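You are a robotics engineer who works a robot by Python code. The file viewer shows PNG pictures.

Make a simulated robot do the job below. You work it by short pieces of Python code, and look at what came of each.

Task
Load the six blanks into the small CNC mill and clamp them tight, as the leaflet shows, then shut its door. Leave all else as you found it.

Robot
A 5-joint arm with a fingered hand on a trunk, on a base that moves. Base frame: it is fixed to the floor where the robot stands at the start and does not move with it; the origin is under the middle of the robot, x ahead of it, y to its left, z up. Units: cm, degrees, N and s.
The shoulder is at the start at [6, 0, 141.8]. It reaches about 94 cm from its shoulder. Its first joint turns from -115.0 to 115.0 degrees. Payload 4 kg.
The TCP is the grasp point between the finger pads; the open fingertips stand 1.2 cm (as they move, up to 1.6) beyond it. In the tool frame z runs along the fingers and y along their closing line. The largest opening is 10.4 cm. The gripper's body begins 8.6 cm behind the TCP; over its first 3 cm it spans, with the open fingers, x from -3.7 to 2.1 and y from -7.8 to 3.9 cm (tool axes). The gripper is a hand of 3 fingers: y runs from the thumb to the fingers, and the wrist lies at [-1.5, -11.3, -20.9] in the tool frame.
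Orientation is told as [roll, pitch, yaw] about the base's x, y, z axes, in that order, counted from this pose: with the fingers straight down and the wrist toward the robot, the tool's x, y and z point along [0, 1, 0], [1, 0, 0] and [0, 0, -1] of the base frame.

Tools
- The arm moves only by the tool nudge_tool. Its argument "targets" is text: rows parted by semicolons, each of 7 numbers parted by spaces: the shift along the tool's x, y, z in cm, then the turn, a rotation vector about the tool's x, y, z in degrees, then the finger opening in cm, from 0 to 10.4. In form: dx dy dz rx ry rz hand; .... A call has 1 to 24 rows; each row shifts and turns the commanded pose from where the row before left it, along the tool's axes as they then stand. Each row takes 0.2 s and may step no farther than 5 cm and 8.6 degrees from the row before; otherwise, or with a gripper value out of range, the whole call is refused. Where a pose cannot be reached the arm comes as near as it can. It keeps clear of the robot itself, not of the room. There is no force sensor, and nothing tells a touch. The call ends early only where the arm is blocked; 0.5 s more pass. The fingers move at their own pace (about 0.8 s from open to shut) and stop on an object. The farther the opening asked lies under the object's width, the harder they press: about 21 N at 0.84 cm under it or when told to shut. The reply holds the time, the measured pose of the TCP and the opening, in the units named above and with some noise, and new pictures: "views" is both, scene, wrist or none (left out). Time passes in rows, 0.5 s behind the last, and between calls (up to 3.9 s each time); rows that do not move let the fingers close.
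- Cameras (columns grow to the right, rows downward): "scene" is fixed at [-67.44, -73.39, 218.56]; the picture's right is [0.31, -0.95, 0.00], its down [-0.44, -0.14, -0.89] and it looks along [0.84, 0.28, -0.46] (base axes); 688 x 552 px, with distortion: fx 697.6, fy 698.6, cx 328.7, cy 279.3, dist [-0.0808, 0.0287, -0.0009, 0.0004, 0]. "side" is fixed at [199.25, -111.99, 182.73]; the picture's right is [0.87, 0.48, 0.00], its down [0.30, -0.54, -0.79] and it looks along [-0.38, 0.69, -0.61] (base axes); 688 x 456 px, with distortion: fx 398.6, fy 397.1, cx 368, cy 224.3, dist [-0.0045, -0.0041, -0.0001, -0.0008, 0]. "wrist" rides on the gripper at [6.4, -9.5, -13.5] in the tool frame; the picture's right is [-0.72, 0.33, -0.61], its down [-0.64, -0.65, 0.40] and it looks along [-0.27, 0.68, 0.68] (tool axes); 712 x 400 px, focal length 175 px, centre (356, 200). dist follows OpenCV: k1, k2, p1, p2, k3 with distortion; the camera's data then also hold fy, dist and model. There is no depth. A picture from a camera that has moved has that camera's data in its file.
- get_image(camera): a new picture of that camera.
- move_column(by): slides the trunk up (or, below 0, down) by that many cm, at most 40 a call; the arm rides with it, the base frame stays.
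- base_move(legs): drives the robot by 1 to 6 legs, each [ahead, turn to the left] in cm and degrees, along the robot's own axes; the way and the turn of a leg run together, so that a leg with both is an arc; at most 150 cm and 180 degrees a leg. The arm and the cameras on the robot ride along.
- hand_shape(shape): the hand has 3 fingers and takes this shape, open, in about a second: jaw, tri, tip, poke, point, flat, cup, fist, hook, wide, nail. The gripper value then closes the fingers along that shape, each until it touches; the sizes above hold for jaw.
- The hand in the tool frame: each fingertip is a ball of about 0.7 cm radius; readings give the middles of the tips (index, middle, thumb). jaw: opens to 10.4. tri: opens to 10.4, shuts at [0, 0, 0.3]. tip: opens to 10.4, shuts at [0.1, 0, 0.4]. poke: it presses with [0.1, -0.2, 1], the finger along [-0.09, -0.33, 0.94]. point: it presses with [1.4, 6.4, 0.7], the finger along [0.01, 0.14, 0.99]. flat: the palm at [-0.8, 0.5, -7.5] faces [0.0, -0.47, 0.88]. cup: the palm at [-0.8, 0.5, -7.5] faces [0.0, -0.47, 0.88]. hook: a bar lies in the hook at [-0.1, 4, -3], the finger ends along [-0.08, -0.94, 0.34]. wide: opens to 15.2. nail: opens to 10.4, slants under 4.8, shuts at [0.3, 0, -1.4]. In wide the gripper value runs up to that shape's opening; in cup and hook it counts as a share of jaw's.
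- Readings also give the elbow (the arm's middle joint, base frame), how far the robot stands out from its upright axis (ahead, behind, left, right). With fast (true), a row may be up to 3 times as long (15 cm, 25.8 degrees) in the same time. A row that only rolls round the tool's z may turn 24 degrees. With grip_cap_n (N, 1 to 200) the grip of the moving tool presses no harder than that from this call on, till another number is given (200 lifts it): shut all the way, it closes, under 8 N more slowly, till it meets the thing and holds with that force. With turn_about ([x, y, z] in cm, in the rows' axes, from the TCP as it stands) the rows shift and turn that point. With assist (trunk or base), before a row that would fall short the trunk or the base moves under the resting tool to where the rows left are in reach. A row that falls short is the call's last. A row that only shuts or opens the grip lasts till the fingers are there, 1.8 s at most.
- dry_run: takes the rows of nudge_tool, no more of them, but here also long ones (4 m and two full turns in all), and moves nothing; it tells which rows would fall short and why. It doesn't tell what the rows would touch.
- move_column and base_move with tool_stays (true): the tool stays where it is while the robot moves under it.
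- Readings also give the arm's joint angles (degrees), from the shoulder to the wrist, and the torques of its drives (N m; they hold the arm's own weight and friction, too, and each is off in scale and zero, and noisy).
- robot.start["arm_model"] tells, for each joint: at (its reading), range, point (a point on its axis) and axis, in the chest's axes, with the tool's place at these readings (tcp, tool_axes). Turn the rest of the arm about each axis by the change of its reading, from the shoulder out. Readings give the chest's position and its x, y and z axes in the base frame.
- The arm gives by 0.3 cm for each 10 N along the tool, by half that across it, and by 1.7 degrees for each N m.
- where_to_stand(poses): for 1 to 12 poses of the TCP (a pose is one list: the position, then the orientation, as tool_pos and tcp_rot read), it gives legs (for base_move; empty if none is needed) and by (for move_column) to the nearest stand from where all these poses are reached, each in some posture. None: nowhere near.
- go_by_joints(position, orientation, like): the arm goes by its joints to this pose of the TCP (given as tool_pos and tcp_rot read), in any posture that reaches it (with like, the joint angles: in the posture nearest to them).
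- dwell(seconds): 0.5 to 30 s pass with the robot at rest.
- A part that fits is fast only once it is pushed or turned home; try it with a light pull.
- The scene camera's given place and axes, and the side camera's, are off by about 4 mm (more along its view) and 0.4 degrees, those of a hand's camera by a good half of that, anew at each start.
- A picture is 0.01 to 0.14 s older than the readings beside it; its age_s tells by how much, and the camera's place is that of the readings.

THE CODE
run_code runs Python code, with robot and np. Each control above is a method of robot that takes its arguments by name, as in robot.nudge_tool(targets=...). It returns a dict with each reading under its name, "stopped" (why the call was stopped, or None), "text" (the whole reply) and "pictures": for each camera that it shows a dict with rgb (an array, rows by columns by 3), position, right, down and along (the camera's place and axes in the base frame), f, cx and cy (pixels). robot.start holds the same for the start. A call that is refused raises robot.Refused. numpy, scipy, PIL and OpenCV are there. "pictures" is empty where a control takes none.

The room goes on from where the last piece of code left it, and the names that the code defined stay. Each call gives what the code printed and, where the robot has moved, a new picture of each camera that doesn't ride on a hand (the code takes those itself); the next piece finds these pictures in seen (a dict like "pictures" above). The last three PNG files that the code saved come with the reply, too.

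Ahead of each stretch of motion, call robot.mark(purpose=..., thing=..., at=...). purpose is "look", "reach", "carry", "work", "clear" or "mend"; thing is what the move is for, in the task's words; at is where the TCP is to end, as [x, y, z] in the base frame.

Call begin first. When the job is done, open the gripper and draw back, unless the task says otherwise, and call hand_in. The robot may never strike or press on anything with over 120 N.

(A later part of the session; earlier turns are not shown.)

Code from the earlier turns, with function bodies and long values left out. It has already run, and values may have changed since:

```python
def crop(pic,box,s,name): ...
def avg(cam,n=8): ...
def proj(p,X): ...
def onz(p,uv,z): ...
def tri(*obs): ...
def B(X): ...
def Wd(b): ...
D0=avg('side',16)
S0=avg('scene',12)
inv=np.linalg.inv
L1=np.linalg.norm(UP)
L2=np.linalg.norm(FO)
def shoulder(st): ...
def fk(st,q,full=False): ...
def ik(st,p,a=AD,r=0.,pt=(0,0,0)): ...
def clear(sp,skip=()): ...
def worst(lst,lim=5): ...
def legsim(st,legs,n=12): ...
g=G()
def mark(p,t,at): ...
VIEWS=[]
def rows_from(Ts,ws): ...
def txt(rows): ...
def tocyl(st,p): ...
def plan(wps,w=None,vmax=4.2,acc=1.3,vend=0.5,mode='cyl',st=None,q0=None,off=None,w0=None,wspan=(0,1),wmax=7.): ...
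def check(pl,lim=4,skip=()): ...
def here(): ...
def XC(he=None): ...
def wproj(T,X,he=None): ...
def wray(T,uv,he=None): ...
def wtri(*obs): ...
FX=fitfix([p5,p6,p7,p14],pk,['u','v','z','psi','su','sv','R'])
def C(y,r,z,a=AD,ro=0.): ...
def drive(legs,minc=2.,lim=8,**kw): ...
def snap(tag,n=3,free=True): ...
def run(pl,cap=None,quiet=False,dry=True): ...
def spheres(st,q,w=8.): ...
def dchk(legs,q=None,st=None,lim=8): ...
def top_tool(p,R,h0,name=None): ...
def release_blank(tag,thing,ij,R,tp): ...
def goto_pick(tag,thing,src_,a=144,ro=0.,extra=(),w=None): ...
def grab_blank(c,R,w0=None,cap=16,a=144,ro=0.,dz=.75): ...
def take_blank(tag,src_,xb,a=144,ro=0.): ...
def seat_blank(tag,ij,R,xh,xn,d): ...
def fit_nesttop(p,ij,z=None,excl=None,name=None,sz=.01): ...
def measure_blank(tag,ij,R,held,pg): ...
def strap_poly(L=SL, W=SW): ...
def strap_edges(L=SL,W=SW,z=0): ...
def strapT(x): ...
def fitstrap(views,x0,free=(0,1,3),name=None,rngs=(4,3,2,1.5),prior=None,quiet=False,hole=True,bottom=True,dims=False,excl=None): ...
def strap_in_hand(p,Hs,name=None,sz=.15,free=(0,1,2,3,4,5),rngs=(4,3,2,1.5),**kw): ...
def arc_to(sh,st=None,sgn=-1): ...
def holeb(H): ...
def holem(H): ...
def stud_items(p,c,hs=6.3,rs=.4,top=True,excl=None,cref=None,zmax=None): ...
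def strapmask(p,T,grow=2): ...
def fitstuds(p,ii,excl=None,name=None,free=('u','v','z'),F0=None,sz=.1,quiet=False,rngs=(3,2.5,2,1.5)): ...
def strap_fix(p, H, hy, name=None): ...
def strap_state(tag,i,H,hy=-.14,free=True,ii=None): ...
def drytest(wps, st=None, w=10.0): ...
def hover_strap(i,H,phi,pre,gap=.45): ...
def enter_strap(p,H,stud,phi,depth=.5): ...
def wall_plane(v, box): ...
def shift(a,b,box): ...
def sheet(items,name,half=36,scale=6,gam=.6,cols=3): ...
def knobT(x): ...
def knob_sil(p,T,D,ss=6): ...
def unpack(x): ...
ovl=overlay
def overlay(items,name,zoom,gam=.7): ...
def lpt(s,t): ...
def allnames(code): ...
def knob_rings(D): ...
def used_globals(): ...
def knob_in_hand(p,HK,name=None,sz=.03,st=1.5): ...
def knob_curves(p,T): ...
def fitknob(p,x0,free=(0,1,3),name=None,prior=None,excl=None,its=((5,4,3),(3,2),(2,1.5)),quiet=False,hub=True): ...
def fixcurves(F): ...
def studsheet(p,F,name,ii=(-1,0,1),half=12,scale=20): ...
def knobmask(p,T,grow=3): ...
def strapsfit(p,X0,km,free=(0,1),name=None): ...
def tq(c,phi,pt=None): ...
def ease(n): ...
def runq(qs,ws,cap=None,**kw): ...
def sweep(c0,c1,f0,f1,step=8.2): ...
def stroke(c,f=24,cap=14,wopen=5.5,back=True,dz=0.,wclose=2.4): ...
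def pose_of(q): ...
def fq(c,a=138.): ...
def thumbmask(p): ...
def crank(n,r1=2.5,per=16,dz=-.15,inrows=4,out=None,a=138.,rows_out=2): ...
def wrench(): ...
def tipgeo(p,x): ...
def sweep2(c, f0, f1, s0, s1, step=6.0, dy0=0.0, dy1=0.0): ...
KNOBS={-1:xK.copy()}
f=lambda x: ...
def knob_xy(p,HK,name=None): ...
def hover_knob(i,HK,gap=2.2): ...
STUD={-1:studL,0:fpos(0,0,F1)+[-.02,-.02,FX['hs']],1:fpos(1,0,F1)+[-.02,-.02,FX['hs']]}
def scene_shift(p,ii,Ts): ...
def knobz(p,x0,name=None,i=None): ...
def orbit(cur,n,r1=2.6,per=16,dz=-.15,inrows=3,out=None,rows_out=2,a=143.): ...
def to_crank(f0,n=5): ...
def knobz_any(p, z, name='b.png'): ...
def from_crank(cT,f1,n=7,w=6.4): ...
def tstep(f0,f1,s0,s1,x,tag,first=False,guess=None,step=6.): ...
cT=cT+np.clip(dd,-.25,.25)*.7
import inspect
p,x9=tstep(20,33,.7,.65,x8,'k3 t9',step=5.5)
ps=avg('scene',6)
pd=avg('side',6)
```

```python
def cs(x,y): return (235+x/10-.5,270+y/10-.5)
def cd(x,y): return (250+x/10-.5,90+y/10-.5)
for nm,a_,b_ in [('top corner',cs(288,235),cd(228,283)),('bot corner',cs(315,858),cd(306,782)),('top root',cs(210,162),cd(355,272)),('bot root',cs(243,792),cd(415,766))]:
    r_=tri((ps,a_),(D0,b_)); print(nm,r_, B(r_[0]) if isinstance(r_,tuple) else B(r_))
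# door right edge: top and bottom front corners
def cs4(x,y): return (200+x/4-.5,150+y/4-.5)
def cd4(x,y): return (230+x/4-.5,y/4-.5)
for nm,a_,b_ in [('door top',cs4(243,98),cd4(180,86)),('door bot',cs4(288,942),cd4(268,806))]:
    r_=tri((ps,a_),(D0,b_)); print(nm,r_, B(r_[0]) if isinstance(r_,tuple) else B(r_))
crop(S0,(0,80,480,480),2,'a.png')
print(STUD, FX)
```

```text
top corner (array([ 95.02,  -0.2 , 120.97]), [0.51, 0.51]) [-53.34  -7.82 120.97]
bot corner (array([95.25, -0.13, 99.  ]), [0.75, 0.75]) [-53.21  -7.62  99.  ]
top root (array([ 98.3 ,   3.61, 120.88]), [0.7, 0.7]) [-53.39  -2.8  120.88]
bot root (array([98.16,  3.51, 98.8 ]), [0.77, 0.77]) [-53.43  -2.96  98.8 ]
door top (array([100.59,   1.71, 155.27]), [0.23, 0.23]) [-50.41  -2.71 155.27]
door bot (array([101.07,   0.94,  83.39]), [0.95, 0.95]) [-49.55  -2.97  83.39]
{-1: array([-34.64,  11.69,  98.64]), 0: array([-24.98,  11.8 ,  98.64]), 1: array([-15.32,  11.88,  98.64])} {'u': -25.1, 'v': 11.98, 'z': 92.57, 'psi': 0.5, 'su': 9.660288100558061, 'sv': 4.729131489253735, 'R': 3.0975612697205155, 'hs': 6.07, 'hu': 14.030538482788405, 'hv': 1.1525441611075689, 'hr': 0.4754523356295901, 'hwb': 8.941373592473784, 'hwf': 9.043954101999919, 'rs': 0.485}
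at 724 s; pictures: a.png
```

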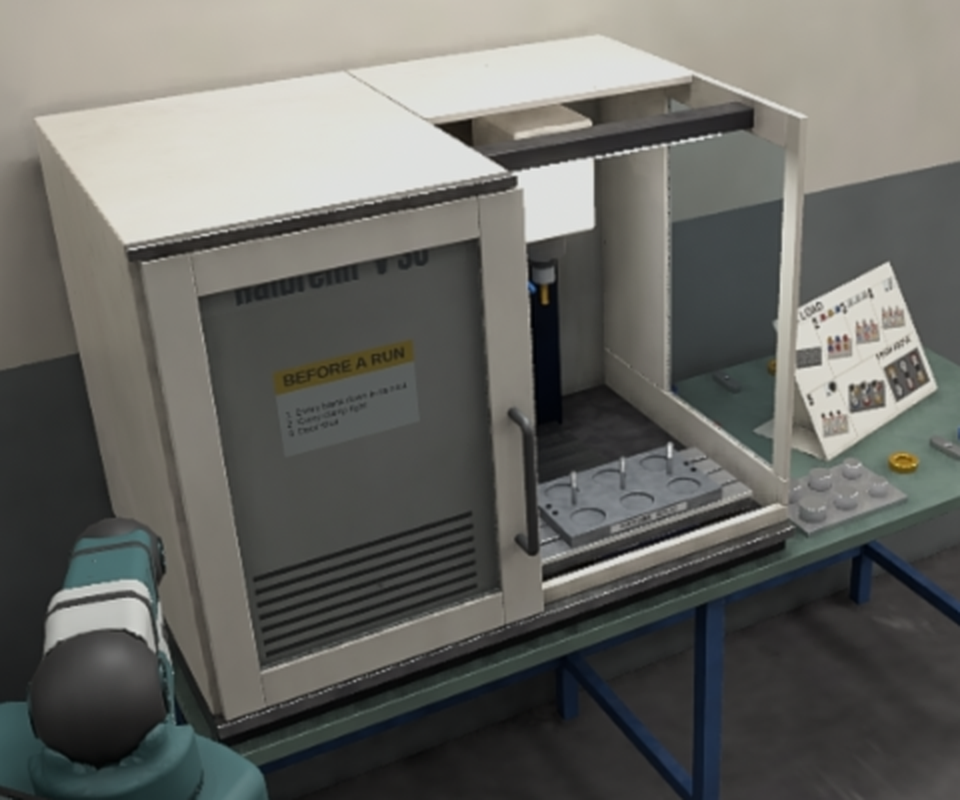

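```python
print([(j['range']) for j in robot.start['arm_model']['joints']] if 'joints' in robot.start['arm_model'] else robot.start['arm_model'])
print(L1,L2)
for a_,r_ in [(90,90),(90,-90),(100,-82.4),(110,-74),(110,74)]:
    print('a',a_,'r',r_)
    for u_ in (-53.3,-40,-28,-15,-3):
        try:
            q=ik(g.sc,np.array([u_,-7.7,111.]),a_,r_); T=fk(g.sc,q); print('  ',u_,q,'x',T[:3,0],'y',T[:3,1],'z',T[:3,2])
        except Exception as e: print('  ',u_,'fail',e)
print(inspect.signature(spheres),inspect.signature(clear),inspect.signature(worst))
```

```text
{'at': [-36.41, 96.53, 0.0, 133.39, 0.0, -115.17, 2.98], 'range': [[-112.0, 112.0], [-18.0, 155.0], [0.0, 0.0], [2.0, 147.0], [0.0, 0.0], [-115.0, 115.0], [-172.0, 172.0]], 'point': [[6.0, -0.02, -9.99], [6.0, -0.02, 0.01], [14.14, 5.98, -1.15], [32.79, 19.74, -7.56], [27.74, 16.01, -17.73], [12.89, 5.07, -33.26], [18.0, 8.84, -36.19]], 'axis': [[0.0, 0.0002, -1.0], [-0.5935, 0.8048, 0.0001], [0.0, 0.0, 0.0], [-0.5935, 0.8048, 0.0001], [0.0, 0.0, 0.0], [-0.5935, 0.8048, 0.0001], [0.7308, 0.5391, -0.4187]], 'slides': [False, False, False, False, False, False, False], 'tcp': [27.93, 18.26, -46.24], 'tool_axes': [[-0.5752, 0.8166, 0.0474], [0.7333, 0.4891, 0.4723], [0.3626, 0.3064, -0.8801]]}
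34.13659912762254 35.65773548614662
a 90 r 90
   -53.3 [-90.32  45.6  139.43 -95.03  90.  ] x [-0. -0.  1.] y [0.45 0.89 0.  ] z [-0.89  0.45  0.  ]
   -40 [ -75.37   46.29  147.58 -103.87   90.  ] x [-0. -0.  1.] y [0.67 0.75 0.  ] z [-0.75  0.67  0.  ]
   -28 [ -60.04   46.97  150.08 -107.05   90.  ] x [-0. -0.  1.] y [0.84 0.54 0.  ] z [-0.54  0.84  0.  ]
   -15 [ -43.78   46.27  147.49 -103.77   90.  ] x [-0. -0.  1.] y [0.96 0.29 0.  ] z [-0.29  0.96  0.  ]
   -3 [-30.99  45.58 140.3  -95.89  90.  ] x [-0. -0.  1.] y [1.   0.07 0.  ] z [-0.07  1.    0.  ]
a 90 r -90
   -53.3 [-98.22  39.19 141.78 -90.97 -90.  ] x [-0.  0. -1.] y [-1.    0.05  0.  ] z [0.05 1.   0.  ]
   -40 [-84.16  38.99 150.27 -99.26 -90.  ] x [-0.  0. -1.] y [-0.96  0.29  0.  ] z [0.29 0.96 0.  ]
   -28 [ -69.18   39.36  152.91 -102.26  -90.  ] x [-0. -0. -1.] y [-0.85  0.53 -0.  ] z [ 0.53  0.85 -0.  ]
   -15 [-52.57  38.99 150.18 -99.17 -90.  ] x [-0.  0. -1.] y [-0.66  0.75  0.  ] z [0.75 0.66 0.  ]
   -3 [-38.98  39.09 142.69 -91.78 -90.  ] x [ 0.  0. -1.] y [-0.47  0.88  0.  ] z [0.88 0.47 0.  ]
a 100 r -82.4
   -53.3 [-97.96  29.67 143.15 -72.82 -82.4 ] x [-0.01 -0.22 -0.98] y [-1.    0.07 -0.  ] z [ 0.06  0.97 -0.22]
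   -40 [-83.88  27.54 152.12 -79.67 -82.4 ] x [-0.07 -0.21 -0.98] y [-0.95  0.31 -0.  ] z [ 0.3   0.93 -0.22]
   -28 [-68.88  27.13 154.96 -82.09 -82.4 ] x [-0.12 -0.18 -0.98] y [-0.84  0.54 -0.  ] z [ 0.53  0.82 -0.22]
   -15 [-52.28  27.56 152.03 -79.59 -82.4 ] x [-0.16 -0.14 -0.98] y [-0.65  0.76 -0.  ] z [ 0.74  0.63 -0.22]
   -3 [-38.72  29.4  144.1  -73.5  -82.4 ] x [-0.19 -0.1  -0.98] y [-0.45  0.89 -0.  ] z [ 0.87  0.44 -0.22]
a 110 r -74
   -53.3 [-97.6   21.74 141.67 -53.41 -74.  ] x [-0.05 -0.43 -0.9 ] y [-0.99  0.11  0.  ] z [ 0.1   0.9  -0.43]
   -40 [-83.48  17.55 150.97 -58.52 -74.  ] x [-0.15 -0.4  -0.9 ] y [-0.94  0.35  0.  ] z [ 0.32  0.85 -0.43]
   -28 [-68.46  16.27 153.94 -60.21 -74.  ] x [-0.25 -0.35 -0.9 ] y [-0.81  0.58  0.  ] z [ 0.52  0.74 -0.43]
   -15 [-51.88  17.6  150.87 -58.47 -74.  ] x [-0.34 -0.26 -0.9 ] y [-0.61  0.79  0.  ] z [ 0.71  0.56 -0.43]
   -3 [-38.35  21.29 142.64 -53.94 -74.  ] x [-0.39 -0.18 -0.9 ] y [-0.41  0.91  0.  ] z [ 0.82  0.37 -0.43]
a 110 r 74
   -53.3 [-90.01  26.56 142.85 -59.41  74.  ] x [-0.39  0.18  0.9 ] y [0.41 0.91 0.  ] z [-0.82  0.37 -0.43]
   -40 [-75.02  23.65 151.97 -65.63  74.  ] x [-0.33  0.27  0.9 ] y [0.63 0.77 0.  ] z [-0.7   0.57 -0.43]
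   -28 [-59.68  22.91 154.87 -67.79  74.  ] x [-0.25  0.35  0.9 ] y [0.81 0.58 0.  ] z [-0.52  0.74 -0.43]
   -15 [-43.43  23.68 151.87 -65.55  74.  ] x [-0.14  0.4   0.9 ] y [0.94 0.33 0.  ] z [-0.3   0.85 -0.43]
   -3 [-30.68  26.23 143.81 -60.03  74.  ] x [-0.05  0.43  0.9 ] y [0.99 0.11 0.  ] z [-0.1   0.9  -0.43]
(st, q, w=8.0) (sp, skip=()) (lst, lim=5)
at 724 s; pictures: none, as the robot has not moved
```

```python
def rollfor(a):  # roll that keeps the closing line level, fingers on the left
    return -np.degrees(np.arccos(np.clip(-.6018*np.cos(np.radians(a))/(.7986*np.sin(np.radians(a))),-1,1)))
for z_,a_ in [(105,90),(105,94),(105,98),(104,94),(106,94)]:
    print('z',z_,'a',a_,rollfor(a_))
    for u_,v_ in ((-53.6,-14),(-53.3,-7.2),(-28,-7.2),(-3,-7.4),(-9,-11)):
        q=ik(g.sc,np.array([u_,v_,z_]),a_,rollfor(a_)); T=fk(g.sc,q); print('  ',u_,q,'z',T[:3,2])
print(tocyl(g.sc,here()),g.qc,tocyl(g.sc,np.array([-53.6,-14,105])),tocyl(g.sc,np.array([-49.8,-2.8,105])))
```

```text
z 105 a 90 -90.0
   -53.6 [-102.94   53.13  144.36 -107.49  -90.  ] z [-0.03  1.    0.  ]
   -53.3 [-97.91  51.77 135.95 -97.72 -90.  ] z [ 0.06  1.   -0.  ]
   -28 [ -69.12   53.76  146.12 -109.88  -90.  ] z [0.53 0.85 0.  ]
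   -3 [-39.12  51.82 137.07 -98.89 -90.  ] z [0.88 0.47 0.  ]
   -9 [ -44.12   53.64  145.8  -109.44  -90.  ] z [0.84 0.55 0.  ]
z 105 a 94 -86.9794193932012
   -53.6 [-102.84   48.96  146.05 -101.01  -86.98] z [-0.03  1.   -0.09]
   -53.3 [-97.82  48.07 137.39 -91.46 -86.98] z [ 0.06  0.99 -0.09]
   -28 [ -69.01   49.48  147.87 -103.36  -86.98] z [ 0.53  0.84 -0.09]
   -3 [-39.02  48.07 138.53 -92.6  -86.98] z [ 0.88  0.46 -0.09]
   -9 [ -44.01   49.38  147.54 -102.92  -86.98] z [ 0.84  0.54 -0.09]
z 105 a 98 -83.92056438531772
   -53.6 [-102.72   44.68  147.33  -94.01  -83.92] z [-0.02  0.98 -0.17]
   -53.3 [-97.71  44.38 138.42 -84.8  -83.92] z [ 0.07  0.98 -0.17]
   -28 [-68.89  45.05 149.23 -96.28 -83.92] z [ 0.53  0.83 -0.17]
   -3 [-38.92  44.31 139.59 -85.9  -83.92] z [ 0.87  0.45 -0.17]
   -9 [-43.89  44.97 148.88 -95.85 -83.92] z [ 0.83  0.53 -0.17]
z 104 a 94 -86.9794193932012
   -53.6 [-102.84   51.23  145.   -102.23  -86.98] z [-0.03  1.   -0.09]
   -53.3 [-97.82  50.11 136.46 -92.57 -86.98] z [ 0.06  0.99 -0.09]
   -28 [ -69.01   51.8   146.79 -104.6   -86.98] z [ 0.53  0.84 -0.09]
   -3 [-39.02  50.13 137.59 -93.72 -86.98] z [ 0.88  0.46 -0.09]
   -9 [ -44.01   51.69  146.46 -104.15  -86.98] z [ 0.84  0.54 -0.09]
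z 106 a 94 -86.9794193932012
   -53.6 [-102.84   46.64  147.05  -99.69  -86.98] z [-0.03  1.   -0.09]
   -53.3 [-97.82  46.01 138.27 -90.28 -86.98] z [ 0.06  0.99 -0.09]
   -28 [ -69.01   47.11  148.91 -102.02  -86.98] z [ 0.53  0.84 -0.09]
   -3 [-39.02  45.97 139.43 -91.4  -86.98] z [ 0.88  0.46 -0.09]
   -9 [ -44.01   47.01  148.57 -101.58  -86.98] z [ 0.84  0.54 -0.09]
[np.float64(52.97718746073781), np.float64(64.71381206025907), np.float64(99.57093007920292)] [-49.38  45.11 104.5  -17.56  47.18] [np.float64(98.54962196495762), np.float64(45.94752282934309), np.float64(105.0)] [np.float64(88.42534763305753), np.float64(53.871787058029824), np.float64(105.0)]
at 724 s; pictures: none, as the robot has not moved
```

```python
for dz in (0,5,8,11,14):
    st=g.sc.copy(); st[3]+=dz
    for z_,a_ in [(105,90),(105,95),(105,100),(108,95),(108,100)]:
        Q=np.array([ik(st,np.array([u_,v_,z_]),a_,rollfor(a_)) for u_,v_ in ((-53.6,-14),(-53.3,-7.2),(-28,-7.2),(-3,-7.4),(-9,-11))])
        print(dz,z_,a_,'q3max %.1f q4min %.1f q2max %.1f'%(Q[:,2].max(),Q[:,3].min(),Q[:,1].max()))
print(robot.start['trunk travel left (down, up)'],robot.start['stands out'])
```

```text
0 105 90 q3max 146.1 q4min -109.9 q2max 53.8
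0 105 95 q3max 148.3 q4min -101.6 q2max 48.4
0 105 100 q3max 149.7 q4min -92.5 q2max 42.8
0 108 95 q3max 151.1 q4min -97.2 q2max 41.0
0 108 100 q3max 152.2 q4min -87.4 q2max 36.3
5 105 90 q3max 139.9 q4min -114.3 q2max 64.4
5 105 95 q3max 142.5 q4min -107.1 q2max 59.6
5 105 100 q3max 144.6 q4min -99.1 q2max 54.5
5 108 95 q3max 146.1 q4min -104.1 q2max 53.0
5 108 100 q3max 147.8 q4min -95.5 q2max 47.6
8 105 90 q3max 135.7 q4min -116.0 q2max 70.3
8 105 95 q3max 138.6 q4min -109.3 q2max 65.7
8 105 100 q3max 140.9 q4min -101.8 q2max 60.9
8 108 95 q3max 142.5 q4min -107.1 q2max 59.6
8 108 100 q3max 144.6 q4min -99.1 q2max 54.5
11 105 90 q3max 131.2 q4min -117.0 q2max 75.8
11 105 95 q3max 134.4 q4min -110.8 q2max 71.5
11 105 100 q3max 137.0 q4min -103.9 q2max 66.9
11 108 95 q3max 138.6 q4min -109.3 q2max 65.7
11 108 100 q3max 140.9 q4min -101.8 q2max 60.9
14 105 90 q3max 126.5 q4min -117.5 q2max 81.0
14 105 95 q3max 129.8 q4min -111.7 q2max 76.9
14 105 100 q3max 132.7 q4min -105.2 q2max 72.6
14 108 95 q3max 134.4 q4min -110.8 q2max 71.5
14 108 100 q3max 137.0 q4min -103.9 q2max 66.9
[-93.1, 5.9] [41.2, 28.6, 32.6, 32.6]
at 724 s; pictures: none, as the robot has not moved
```

```python
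def drytest(dz,z_,a_):
    r_=rollfor(a_); qs=[g.qc.copy(),tq(cT+[0,0,3.4],20)]
    cy=lambda y,r,z,a,ro: ik(g.sc,np.array(C(y,r,z,a,ro)[:3]),a,ro)
    qs+=[cy(58,56,106-dz*.4,128,-5),cy(72,48,106-dz*.8,110,-50),cy(86,46,z_-dz,a_+3,r_+8)]
    for u_,v_ in [(-53.6,-14),(-53.3,-7.2)]+[(u,-7.2) for u in np.linspace(-48,-2,11)]+[(-8,-11)]:
        qs.append(ik(g.sc,np.array([u_,v_,z_-dz]),a_,r_))
    return robot.dry_run(targets=txt(rows_from([fk(g.sc,q) for q in qs],[g.wc]*(len(qs)-1))))['text']
for dz,z_,a_ in [(0,104.5,90),(4,105,93),(6,105,95),(8,105,95),(8,105,100)]:
    print(dz,z_,a_,drytest(dz,z_,a_)[:600])
```

```text
0 104.5 90 would fall short: row 4, 5, 6, 8, 9, 10, 11, 12, 13, 14, 15, 16, 17, 18 (row 4: joint 3 at its end (1 is at the shoulder); short by 9.6 cm and 33.0 degrees; another posture of the arm reaches the last pose; with assist the robot looks for a place from which the rows are in reach)
fingertips at the last pose, as now bent (base frame): [[127.7, -30.0, 103.8], [127.6, -30.4, 105.4], [126.7, -35.0, 104.1]]
4 105 93 would fall short: row 4, 5, 6, 8, 9, 10, 11, 12, 13, 14, 15, 16, 17, 18 (row 4: the arm would meet the robot's body; short by 8.5 cm and 28.0 degrees; another posture of the arm reaches the last pose; with assist the robot looks for a place from which the rows are in reach)
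fingertips at the last pose, as now bent (base frame): [[127.6, -30.0, 100.3], [127.7, -30.4, 101.9], [126.7, -35.0, 100.6]]
6 105 95 would fall short: row 4, 5, 6, 9, 10, 11, 12, 13, 14, 15, 16, 17, 18 (row 4: the arm would meet the robot's body; short by 8.5 cm and 26.0 degrees; another posture of the arm reaches the last pose; with assist the robot looks for a place from which the rows are in reach)
fingertips at the last pose, as now bent (base frame): [[127.6, -29.9, 98.3], [127.7, -30.4, 99.9], [126.7, -35.0, 98.6]]
8 105 95 would fall short: row 4, 5, 6, 9, 10, 11, 12, 13, 14, 15, 16, 17, 18 (row 4: the arm would meet the robot's body; short by 8.5 cm and 26.0 degrees; another posture of the arm reaches the last pose; with assist the robot looks for a place from which the rows are in reach)
fingertips at the last pose, as now bent (base frame): [[127.6, -30.0, 96.3], [127.7, -30.4, 97.9], [126.7, -35.0, 96.6]]
8 105 100 would fall short: row 4, 5, 6, 9, 10, 11, 12, 13, 14, 15, 16, 17, 18 (row 4: the arm would meet the robot's body; short by 5.8 cm and 16.0 degrees; another posture of the arm reaches the last pose; with assist the robot looks for a place from which the rows are in reach)
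fingertips at the last pose, as now bent (base frame): [[127.6, -30.0, 96.2], [127.9, -30.5, 97.8], [126.6, -35.0, 96.6]]
at 724 s; pictures: scene, side
```

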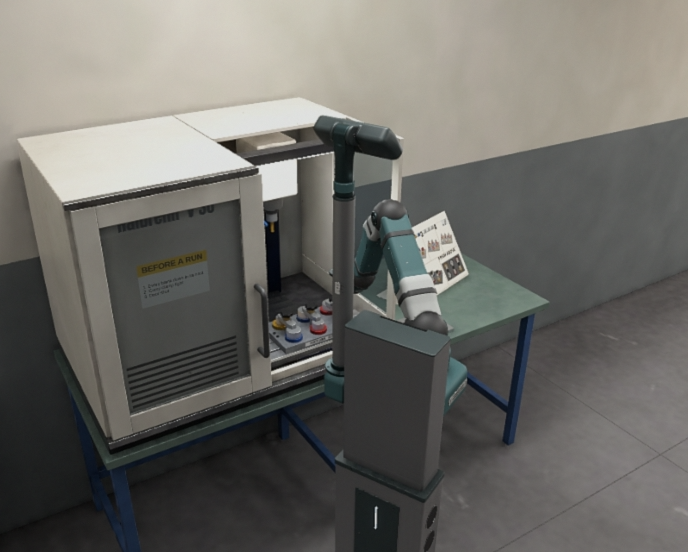

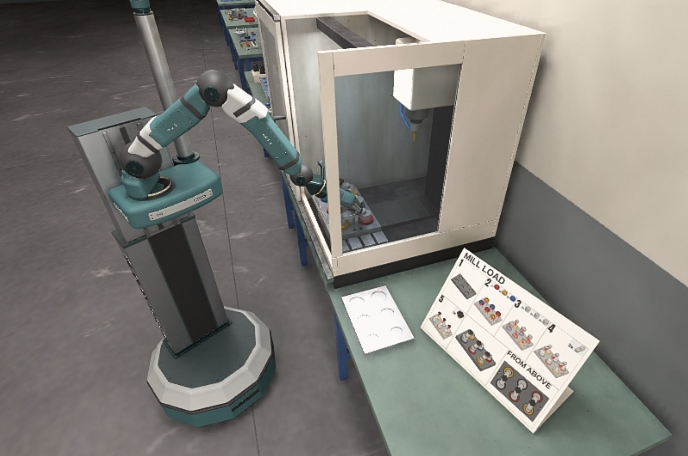

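```python
def drytest(dz,z_,a_,sg=1,pre=6.8):
    r_=rollfor(a_)*sg; qs=[g.qc.copy(),tq(cT+[0,0,3.4],20)]
    cy=lambda y,r,z,a,ro: ik(g.sc,np.array(C(y,r,z,a,ro)[:3]),a,ro)
    qs+=[cy(56,56,107,135,r_*.2),cy(62,48,(z_-dz)*.7+107*.3,a_+5,r_*.7),cy(72,46,z_-dz,a_,r_),cy(85,46,z_-dz,a_,r_)]
    for u_,v_ in [(-53.6,-7.2-pre),(-53.3,-7.2)]+[(u,-7.2) for u in np.linspace(-48,-2,11)]+[(-8,-11)]:
        qs.append(ik(g.sc,np.array([u_,v_,z_-dz]),a_,r_))
    Q=np.array(qs); return 'q3max %.0f q2min %.0f '%(Q[:,2].max(),Q[:,1].min())+robot.dry_run(targets=txt(rows_from([fk(g.sc,q) for q in qs],[g.wc]*(len(qs)-1))))['text'].split('\n')[0]
for sg in (1,-1):
  for dz,z_,a_ in [(0,114,110),(0,110,115),(0,114,115),(0,110,120),(0,114,120),(0,112,128),(-8,112,110),(-15,112,105)]:
    print(sg,dz,z_,a_,drytest(dz,z_,a_,sg)[:220])
```

```text
1 0 114 110 q3max 153 q2min 9 would fall short: row 4, 5, 6, 7, 9, 10, 11, 12, 13, 14, 15, 16, 17, 18, 19 (row 4: joint 3 at its end (1 is at the shoulder); short by 6.4 cm and 21.0 degrees; the last pose is in reach with the trunk 
1 0 110 115 q3max 151 q2min 15 would fall short: row 4, 5, 6, 7, 10, 11, 12, 13, 14, 15, 16, 17, 18, 19 (row 4: joint 3 at its end (1 is at the shoulder); short by 3.2 cm and 11.0 degrees; the last pose is in reach with the trunk mo
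1 0 114 115 q3max 151 q2min 6 would fall short: row 4, 5, 6, 10, 11, 12, 13, 14, 15, 16, 17, 18, 19 (row 4: joint 3 at its end (1 is at the shoulder); short by 3.3 cm and 11.0 degrees; the last pose is in reach with the trunk moved 
1 0 110 120 q3max 149 q2min 12 would fall short: row 11, 12, 13, 14, 15, 16, 17, 19 (row 11: joint 3 at its end (1 is at the shoulder); short by 3.5 cm and 4.0 degrees; the last pose is in reach with the trunk moved by -5.0 cm; with
1 0 114 120 q3max 149 q2min 3 would fall short: row 11, 12, 13, 14, 15 (row 11: joint 3 at its end (1 is at the shoulder); short by 1.9 cm and 2.0 degrees; the last pose is in reach with the trunk moved by -5.0 cm; with assist the r
1 0 112 128 q3max 144 q2min 5 every row is in reach
1 -8 112 110 q3max 152 q2min -4 would fall short: row 4, 5, 6, 7, 10, 11, 12, 13, 14, 15, 16, 17, 18, 19 (row 4: joint 3 at its end (1 is at the shoulder); short by 5.5 cm and 17.0 degrees; the last pose is in reach with the trunk mo
1 -15 112 105 q3max 150 q2min -15 would fall short: row 3, 4, 5, 6, 10, 11, 12, 13, 14, 15, 16, 17, 18, 19 (row 3: the arm can't take that pose from this posture; short by 12.4 cm and 37.0 degrees; the last pose is in reach with the t
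-1 0 114 110 q3max 155 q2min 15 would fall short: row 3, 4, 5, 6, 7, 8, 9, 10, 11, 12, 13, 14, 15, 16, 17, 18, 19 (row 3: the arm can't take that pose from this posture; short by 8.6 cm and 32.0 degrees; the last pose is in reach wit
-1 0 110 115 q3max 153 q2min 19 would fall short: row 4, 5, 6, 7, 9, 10, 11, 12, 13, 14, 15, 16, 17, 18, 19 (row 4: joint 3 at its end (1 is at the shoulder); short by 5.4 cm and 12.0 degrees; the last pose is in reach with the trunk
-1 0 114 115 q3max 154 q2min 10 would fall short: row 4, 5, 6, 7, 9, 10, 11, 12, 13, 14, 15, 16, 17, 18, 19 (row 4: joint 3 at its end (1 is at the shoulder); short by 5.8 cm and 13.0 degrees; the last pose is in reach with the trunk
-1 0 110 120 q3max 151 q2min 16 would fall short: row 4, 5, 6, 7, 10, 11, 12, 13, 14, 15, 16, 17, 18, 19 (row 4: joint 3 at its end (1 is at the shoulder); short by 2.9 cm and 6.0 degrees; the last pose is in reach with the trunk mov
-1 0 114 120 q3max 152 q2min 6 would fall short: row 4, 5, 6, 10, 11, 12, 13, 14, 15, 16, 17, 18, 19 (row 4: joint 3 at its end (1 is at the shoulder); short by 2.9 cm and 6.0 degrees; the last pose is in reach with the trunk moved b
-1 0 112 128 q3max 147 q2min 7 every row is in reach
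-1 -8 112 110 q3max 155 q2min -0 would fall short: row 3, 4, 5, 6, 7, 9, 10, 11, 12, 13, 14, 15, 16, 17, 18, 19 (row 3: the arm can't take that pose from this posture; short by 10.6 cm and 32.0 degrees; the last pose is in reach with 
-1 -15 112 105 q3max 154 q2min -11 would fall short: row 3, 4, 5, 6, 7, 9, 10, 11, 12, 13, 14, 15, 16, 17, 18, 19 (row 3: the arm can't take that pose from this posture; short by 14.2 cm and 38.0 degrees; the last pose is in reach with
at 724 s; pictures: scene, side
```

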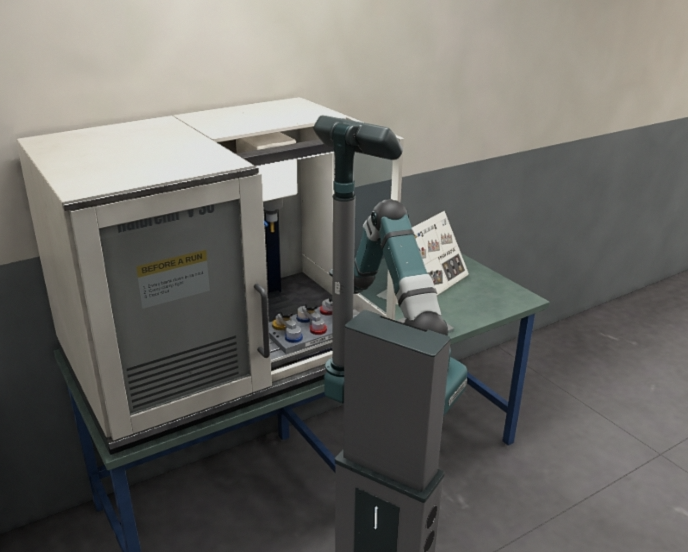

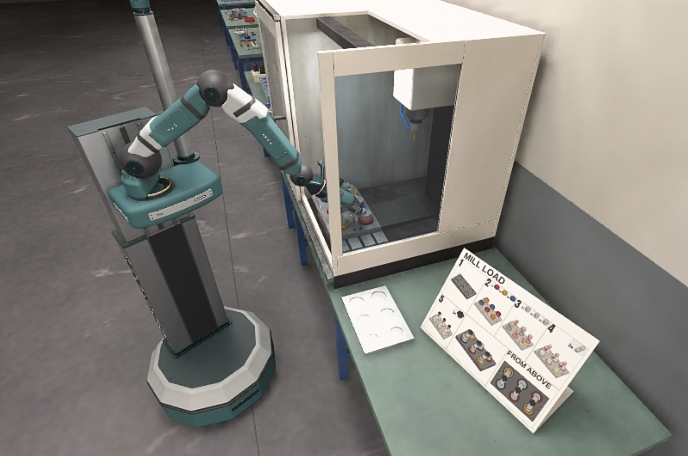

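```python
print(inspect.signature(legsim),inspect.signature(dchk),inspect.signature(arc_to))
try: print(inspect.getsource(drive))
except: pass
print(legsim(g.sc,[[-26,16]]))
```

```text
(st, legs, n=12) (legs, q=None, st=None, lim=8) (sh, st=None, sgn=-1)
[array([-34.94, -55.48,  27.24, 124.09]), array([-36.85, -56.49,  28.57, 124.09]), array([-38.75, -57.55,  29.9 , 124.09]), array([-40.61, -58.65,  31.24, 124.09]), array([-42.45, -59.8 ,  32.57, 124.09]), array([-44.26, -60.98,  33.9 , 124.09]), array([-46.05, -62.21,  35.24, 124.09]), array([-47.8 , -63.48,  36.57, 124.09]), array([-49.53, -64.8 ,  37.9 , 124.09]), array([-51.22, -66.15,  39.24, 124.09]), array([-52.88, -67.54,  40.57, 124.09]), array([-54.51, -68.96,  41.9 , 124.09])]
at 724 s; pictures: none, as the robot has not moved
```

```python
def drytest2(legs,z_,a_,sg=-1):
    st=legsim(g.sc,legs)[-1]; r_=rollfor(a_)*sg
    pts=[(-50,-15),(-52,-11),(-53.3,-7.2)]+[(u,-7.2) for u in np.linspace(-48,-2,9)]+[(-3,-15)]
    Q=[ik(st,np.array([u_,v_,z_]),a_,r_) for u_,v_ in pts]
    q1=tq(cT+[0,0,3.4],33); qs=[g.qc.copy(),q1]+[q1+(Q[0]-q1)*k for k in np.linspace(0,1,7)[1:-1]]+Q
    T0,T1=fk(st,Q[2]),fk(st,Q[-2]); Q=np.array(Q)
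    return 'sh %s q1 %.0f..%.0f q3max %.0f q4min %.0f head %.0f..%.0f pitch %.0f '%(shoulder(st),Q[:,0].min(),Q[:,0].max(),Q[:,2].max(),Q[:,3].min(),np.degrees(np.arctan2(T0[1,2],T0[0,2])),np.degrees(np.arctan2(T1[1,2],T1[0,2])),np.degrees(np.arcsin(-T0[2,2])))+robot.dry_run(targets=txt(rows_from([fk(g.sc,q) for q in qs],[g.wc]*(len(qs)-1))))['text'].split('\n')[0]
for legs in ([[-20,12]],[[-26,16]],[[-30,10]]):
    for z_,a_ in [(111,90),(113,96),(113,102)]:
        print(legs,z_,a_,drytest2(legs,z_,a_)[:260])
```

```text
[[-20, 12]] 111 90 sh [-45.22 -61.37 124.09] q1 -57..-7 q3max 146 q4min -103 head 132..86 pitch -0 would fall short: row 7 (row 7: the arm would meet the robot's body; short by 1.7 cm and 3.0 degrees; another posture of the arm reaches the last pose; with assist the robot looks 
[[-20, 12]] 113 96 sh [-45.22 -61.37 124.09] q1 -57..-6 q3max 150 q4min -89 head 132..86 pitch 8 would fall short: row 7 (row 7: joint 3 at its end (1 is at the shoulder); short by 2.4 cm and 4.0 degrees; another posture of the arm reaches the last pose; with assist the robot lo
[[-20, 12]] 113 102 sh [-45.22 -61.37 124.09] q1 -57..-6 q3max 152 q4min -77 head 133..86 pitch 15 would fall short: row 7 (row 7: joint 3 at its end (1 is at the shoulder); short by 2.9 cm and 4.0 degrees; another posture of the arm reaches the last pose; with assist the robot l
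[[-26, 16]] 111 90 sh [-50.05 -64.96 124.09] q1 -48..-2 q3max 141 q4min -97 head 127..85 pitch -0 every row is in reach
[[-26, 16]] 113 96 sh [-50.05 -64.96 124.09] q1 -48..-2 q3max 145 q4min -84 head 127..85 pitch 8 every row is in reach
[[-26, 16]] 113 102 sh [-50.05 -64.96 124.09] q1 -48..-2 q3max 146 q4min -73 head 128..85 pitch 15 every row is in reach
[[-30, 10]] 111 90 sh [-53.85 -66.38 124.09] q1 -50..-7 q3max 139 q4min -94 head 123..83 pitch -0 every row is in reach
[[-30, 10]] 113 96 sh [-53.85 -66.38 124.09] q1 -50..-7 q3max 142 q4min -82 head 123..83 pitch 8 every row is in reach
[[-30, 10]] 113 102 sh [-53.85 -66.38 124.09] q1 -50..-6 q3max 143 q4min -71 head 124..84 pitch 15 every row is in reach
at 724 s; pictures: scene, side
```

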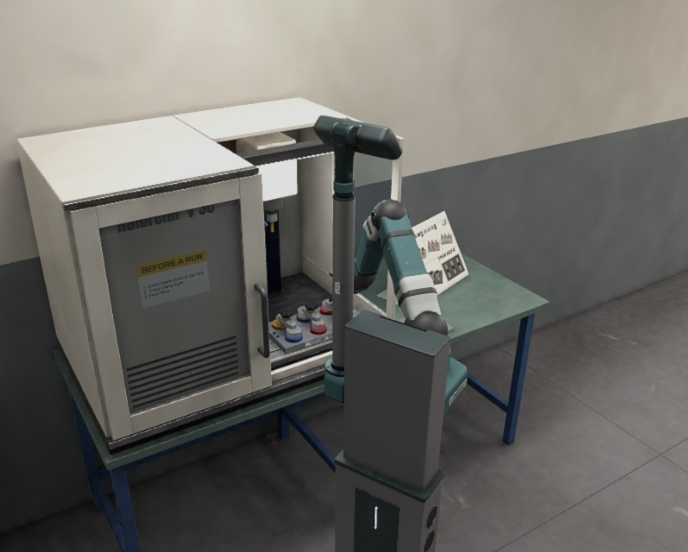

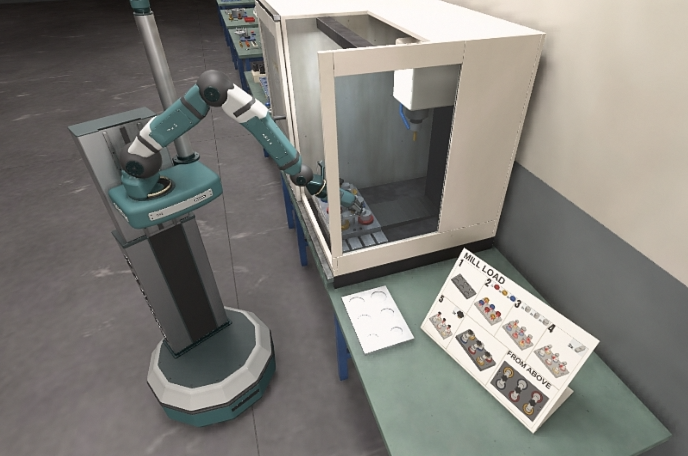

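```python
q_up=tq(cT+[0.2,-0.2,3.6],33)
wp1=[pose_of(g.qc),pose_of(q_up),C(50,60,107.5,120,62)]
wp2=[C(45,53.5,111,92,88)]
pl=plan([pose_of(q_up),C(50,60,107.5,120,62),C(45,53.5,111,92,88)],w=7.0); print(len(pl['qs']),check(pl,8)); print(np.array(pl['qs']).round(1))
print(robot.dry_run(targets=txt(rows_from([fk(g.sc,q) for q in pl['qs']],pl['ws'])))['text'])
for legs in ([[-30,12]],[[-30,10]]):
    st=legsim(g.sc,legs)[-1]; print(legs,dchk(legs,q=pl['qs'][-1],lim=14),fk(st,pl['qs'][-1])[:3,3])
```

```text
14 {'rwall': (3.0, 'fing', 12), 'post': (0.8, 'fing', 8), 'plate': (7.9, 'fing', 0)}
[[-49.4  45.1 104.5 -17.6  47.2]
 [-49.5  43.6 104.5 -16.1  47.2]
 [-49.6  40.5 104.9 -13.3  47.2]
 [-48.6  36.5 110.6 -18.2  51.3]
 [-47.3  34.1 116.6 -25.8  56.2]
 [-46.1  32.8 122.  -33.9  61. ]
 [-45.   32.2 126.5 -42.2  65.8]
 [-44.   32.5 130.3 -51.   70.5]
 [-43.1  33.8 133.3 -60.1  75.1]
 [-42.2  35.9 135.4 -69.1  79.3]
 [-41.6  38.3 136.4 -76.5  82.8]
 [-41.1  40.5 136.8 -82.1  85.3]
 [-40.8  42.1 136.8 -85.8  87.1]
 [-40.7  43.1 136.8 -87.9  88. ]]
every row is in reach
fingertips at the last pose, as now bent (base frame): [[134.3, -25.1, 111.7], [133.9, -25.0, 110.1], [129.7, -22.9, 111.4]]
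[[-30, 12]] {'rwall': (6.9, 'fing', 0), 'post': (4.7, 'fing', 0), 'cab': (10.6, 'fing', 11), 'handle': (6.2, 'thumb', 11)} [-46.62 -13.72 111.42]
[[-30, 10]] {'rwall': (6.8, 'fing', 0), 'post': (4.6, 'fing', 0), 'cab': (11.3, 'thumb', 10), 'handle': (6.9, 'thumb', 11)} [-44.94 -13.73 111.42]
at 724 s; pictures: scene, side
```

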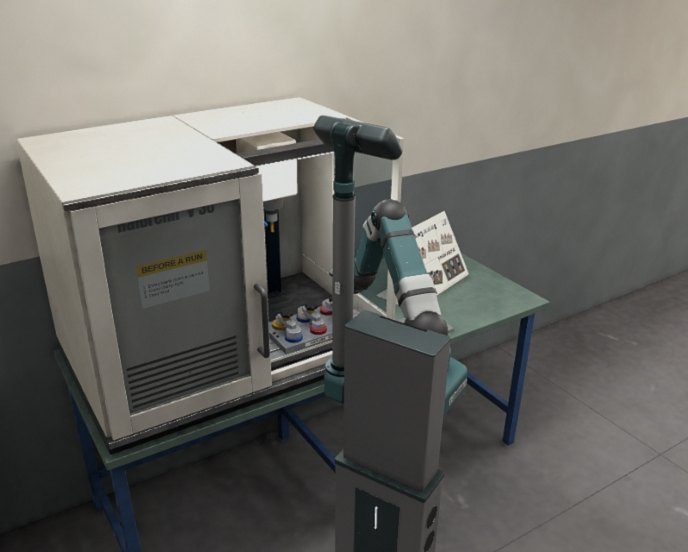

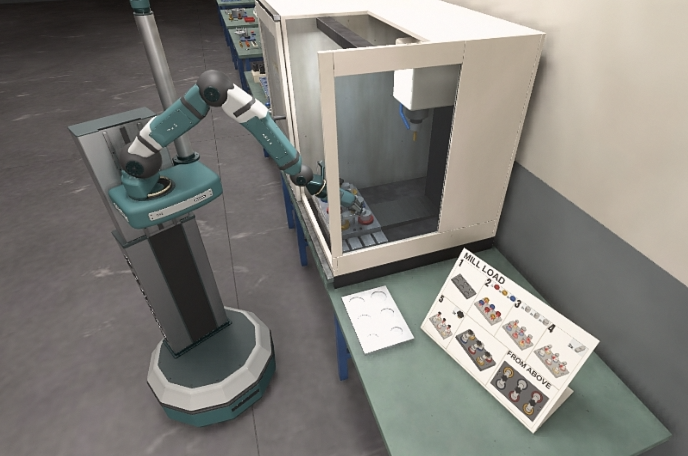

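```python
wps=[pose_of(q_up),C(53.5,60,107.5,122,60),C(50,52.5,111.5,94,87)]
pl=plan(wps,w=7.0); print(len(pl['qs']),check(pl,10)); print(np.array(pl['qs'])[-1].round(1))
print(robot.dry_run(targets=txt(rows_from([fk(g.sc,q) for q in pl['qs']],pl['ws'])))['text'])
for legs in ([[-30,6]],[[-30,8]],[[-30,4]]):
    st=legsim(g.sc,legs)[-1]; print(legs,dchk(legs,q=pl['qs'][-1],lim=14),fk(st,pl['qs'][-1])[:3,3]); print(drytest2(legs,111,90))
```

```text
14 {'rwall': (6.0, 'palm', 0), 'post': (4.1, 'fing', 12), 'plate': (7.8, 'fing', 0)}
[-45.6  40.  139.6 -85.6  87. ]
every row is in reach
fingertips at the last pose, as now bent (base frame): [[131.1, -21.5, 112.2], [130.6, -21.5, 110.6], [126.3, -19.6, 111.9]]
[[-30, 6]] {'rwall': (10.3, 'fing', 0), 'post': (7.9, 'fing', 0), 'cab': (11.0, 'thumb', 9), 'handle': (6.6, 'thumb', 11)} [-46.33 -14.07 111.92]
sh [-54.16 -65.83 124.09] q1 -54..-10 q3max 140 q4min -95 head 123..83 pitch -0 every row is in reach
[[-30, 8]] {'rwall': (10.4, 'fing', 0), 'post': (8.0, 'fing', 0), 'cab': (10.2, 'fing', 11), 'handle': (6.1, 'thumb', 10)} [-47.99 -14.1  111.92]
sh [-54.01 -66.11 124.09] q1 -52..-8 q3max 139 q4min -95 head 123..83 pitch -0 every row is in reach
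[[-30, 4]] {'rwall': (10.2, 'fing', 0), 'post': (7.8, 'fing', 0), 'cab': (11.6, 'thumb', 9), 'handle': (7.3, 'thumb', 11)} [-44.68 -14.09 111.92]
sh [-54.31 -65.55 124.09] q1 -56..-12 q3max 140 q4min -96 head 123..83 pitch -0 every row is in reach
at 724 s; pictures: scene, side
```

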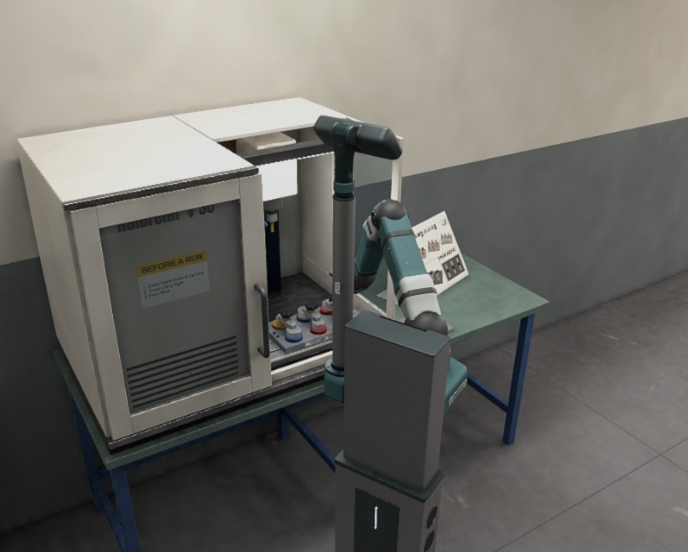

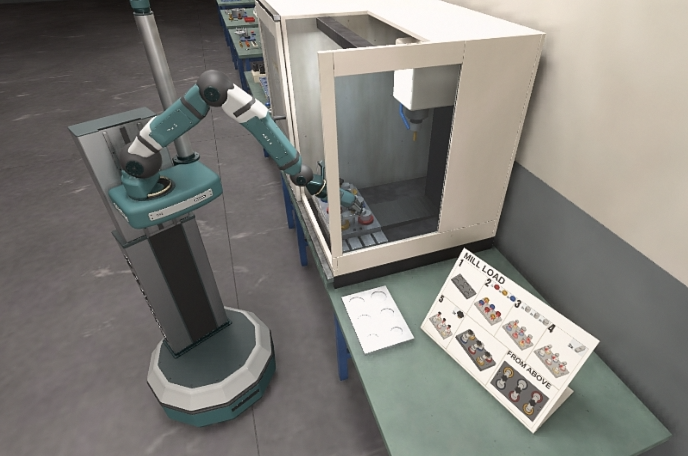

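```python
g.off=np.array([-.1,.05,-.1])
wps=[pose_of(q_up),C(53.5,60,107.5,122,60),C(50,52.5,111.5,94,87)]
pl=plan(wps,w=6.2); pl['qs']=[g.qc.copy()]+list(pl['qs']); pl['ws']=np.array([6.2]*(len(pl['qs'])-1))
print(check(pl,6))
mark('clear','third clamp knob',fk(g.sc,pl['qs'][-1])[:3,3])
run(pl)
p=snap('out of mill',n=6); crop(p,(0,0,712,400),2,'a.png')
```

```text
{'rwall': (5.9, 'palm', 0), 'post': (4.7, 'fing', 13)}
rows 14 t 727.8 tcp [-14.82  -0.87 111.46] err [-0.1   0.15 -0.14] zs 124.11 w 6.21 tau [ -0.61 -10.28  -1.95  -1.08  -0.08]
snap 212 out of mill tcp [-14.81  -0.77 111.53] off [-0.09  0.25 -0.07] (z pic 111.52 read 111.46 cmd 111.60) tilt [-18.96  53.82] yhead 19.4
at 728 s; pictures: scene, side, a.png
```

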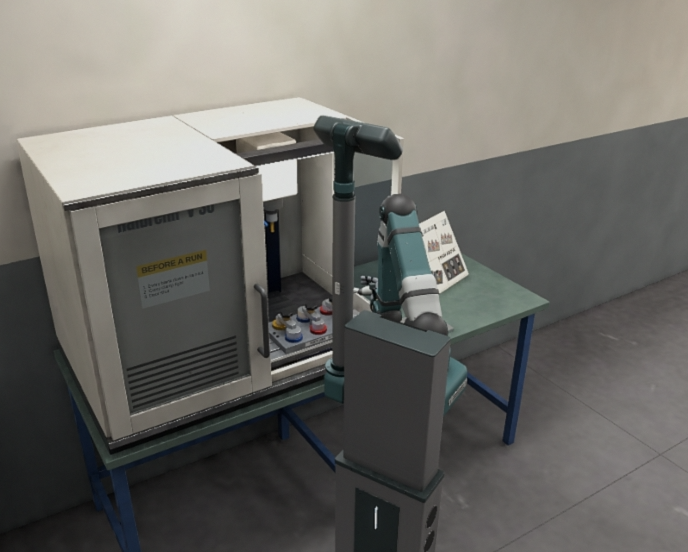

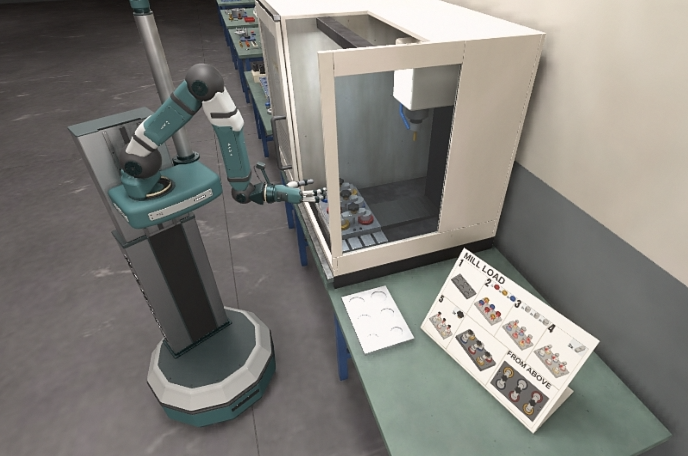

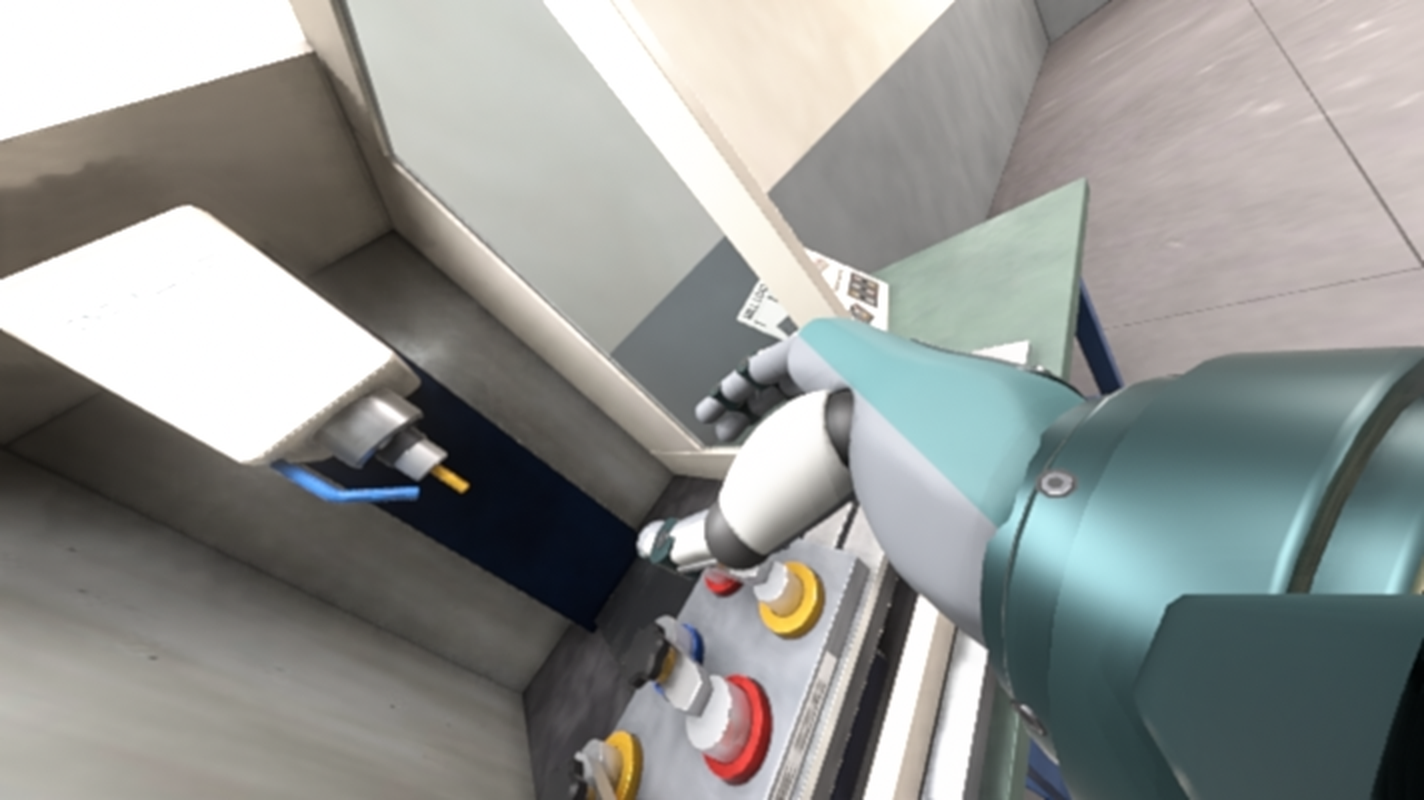

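```python
pd=avg('side',12); ps=avg('scene',12)
crop(pd,(410,240,610,440),5,'a.png'); crop(pd,(305,170,395,260),10,'b.png'); crop(ps,(260,285,350,375),10,'c.png')
```

```text
at 728 s; pictures: a.png, b.png, c.png
```

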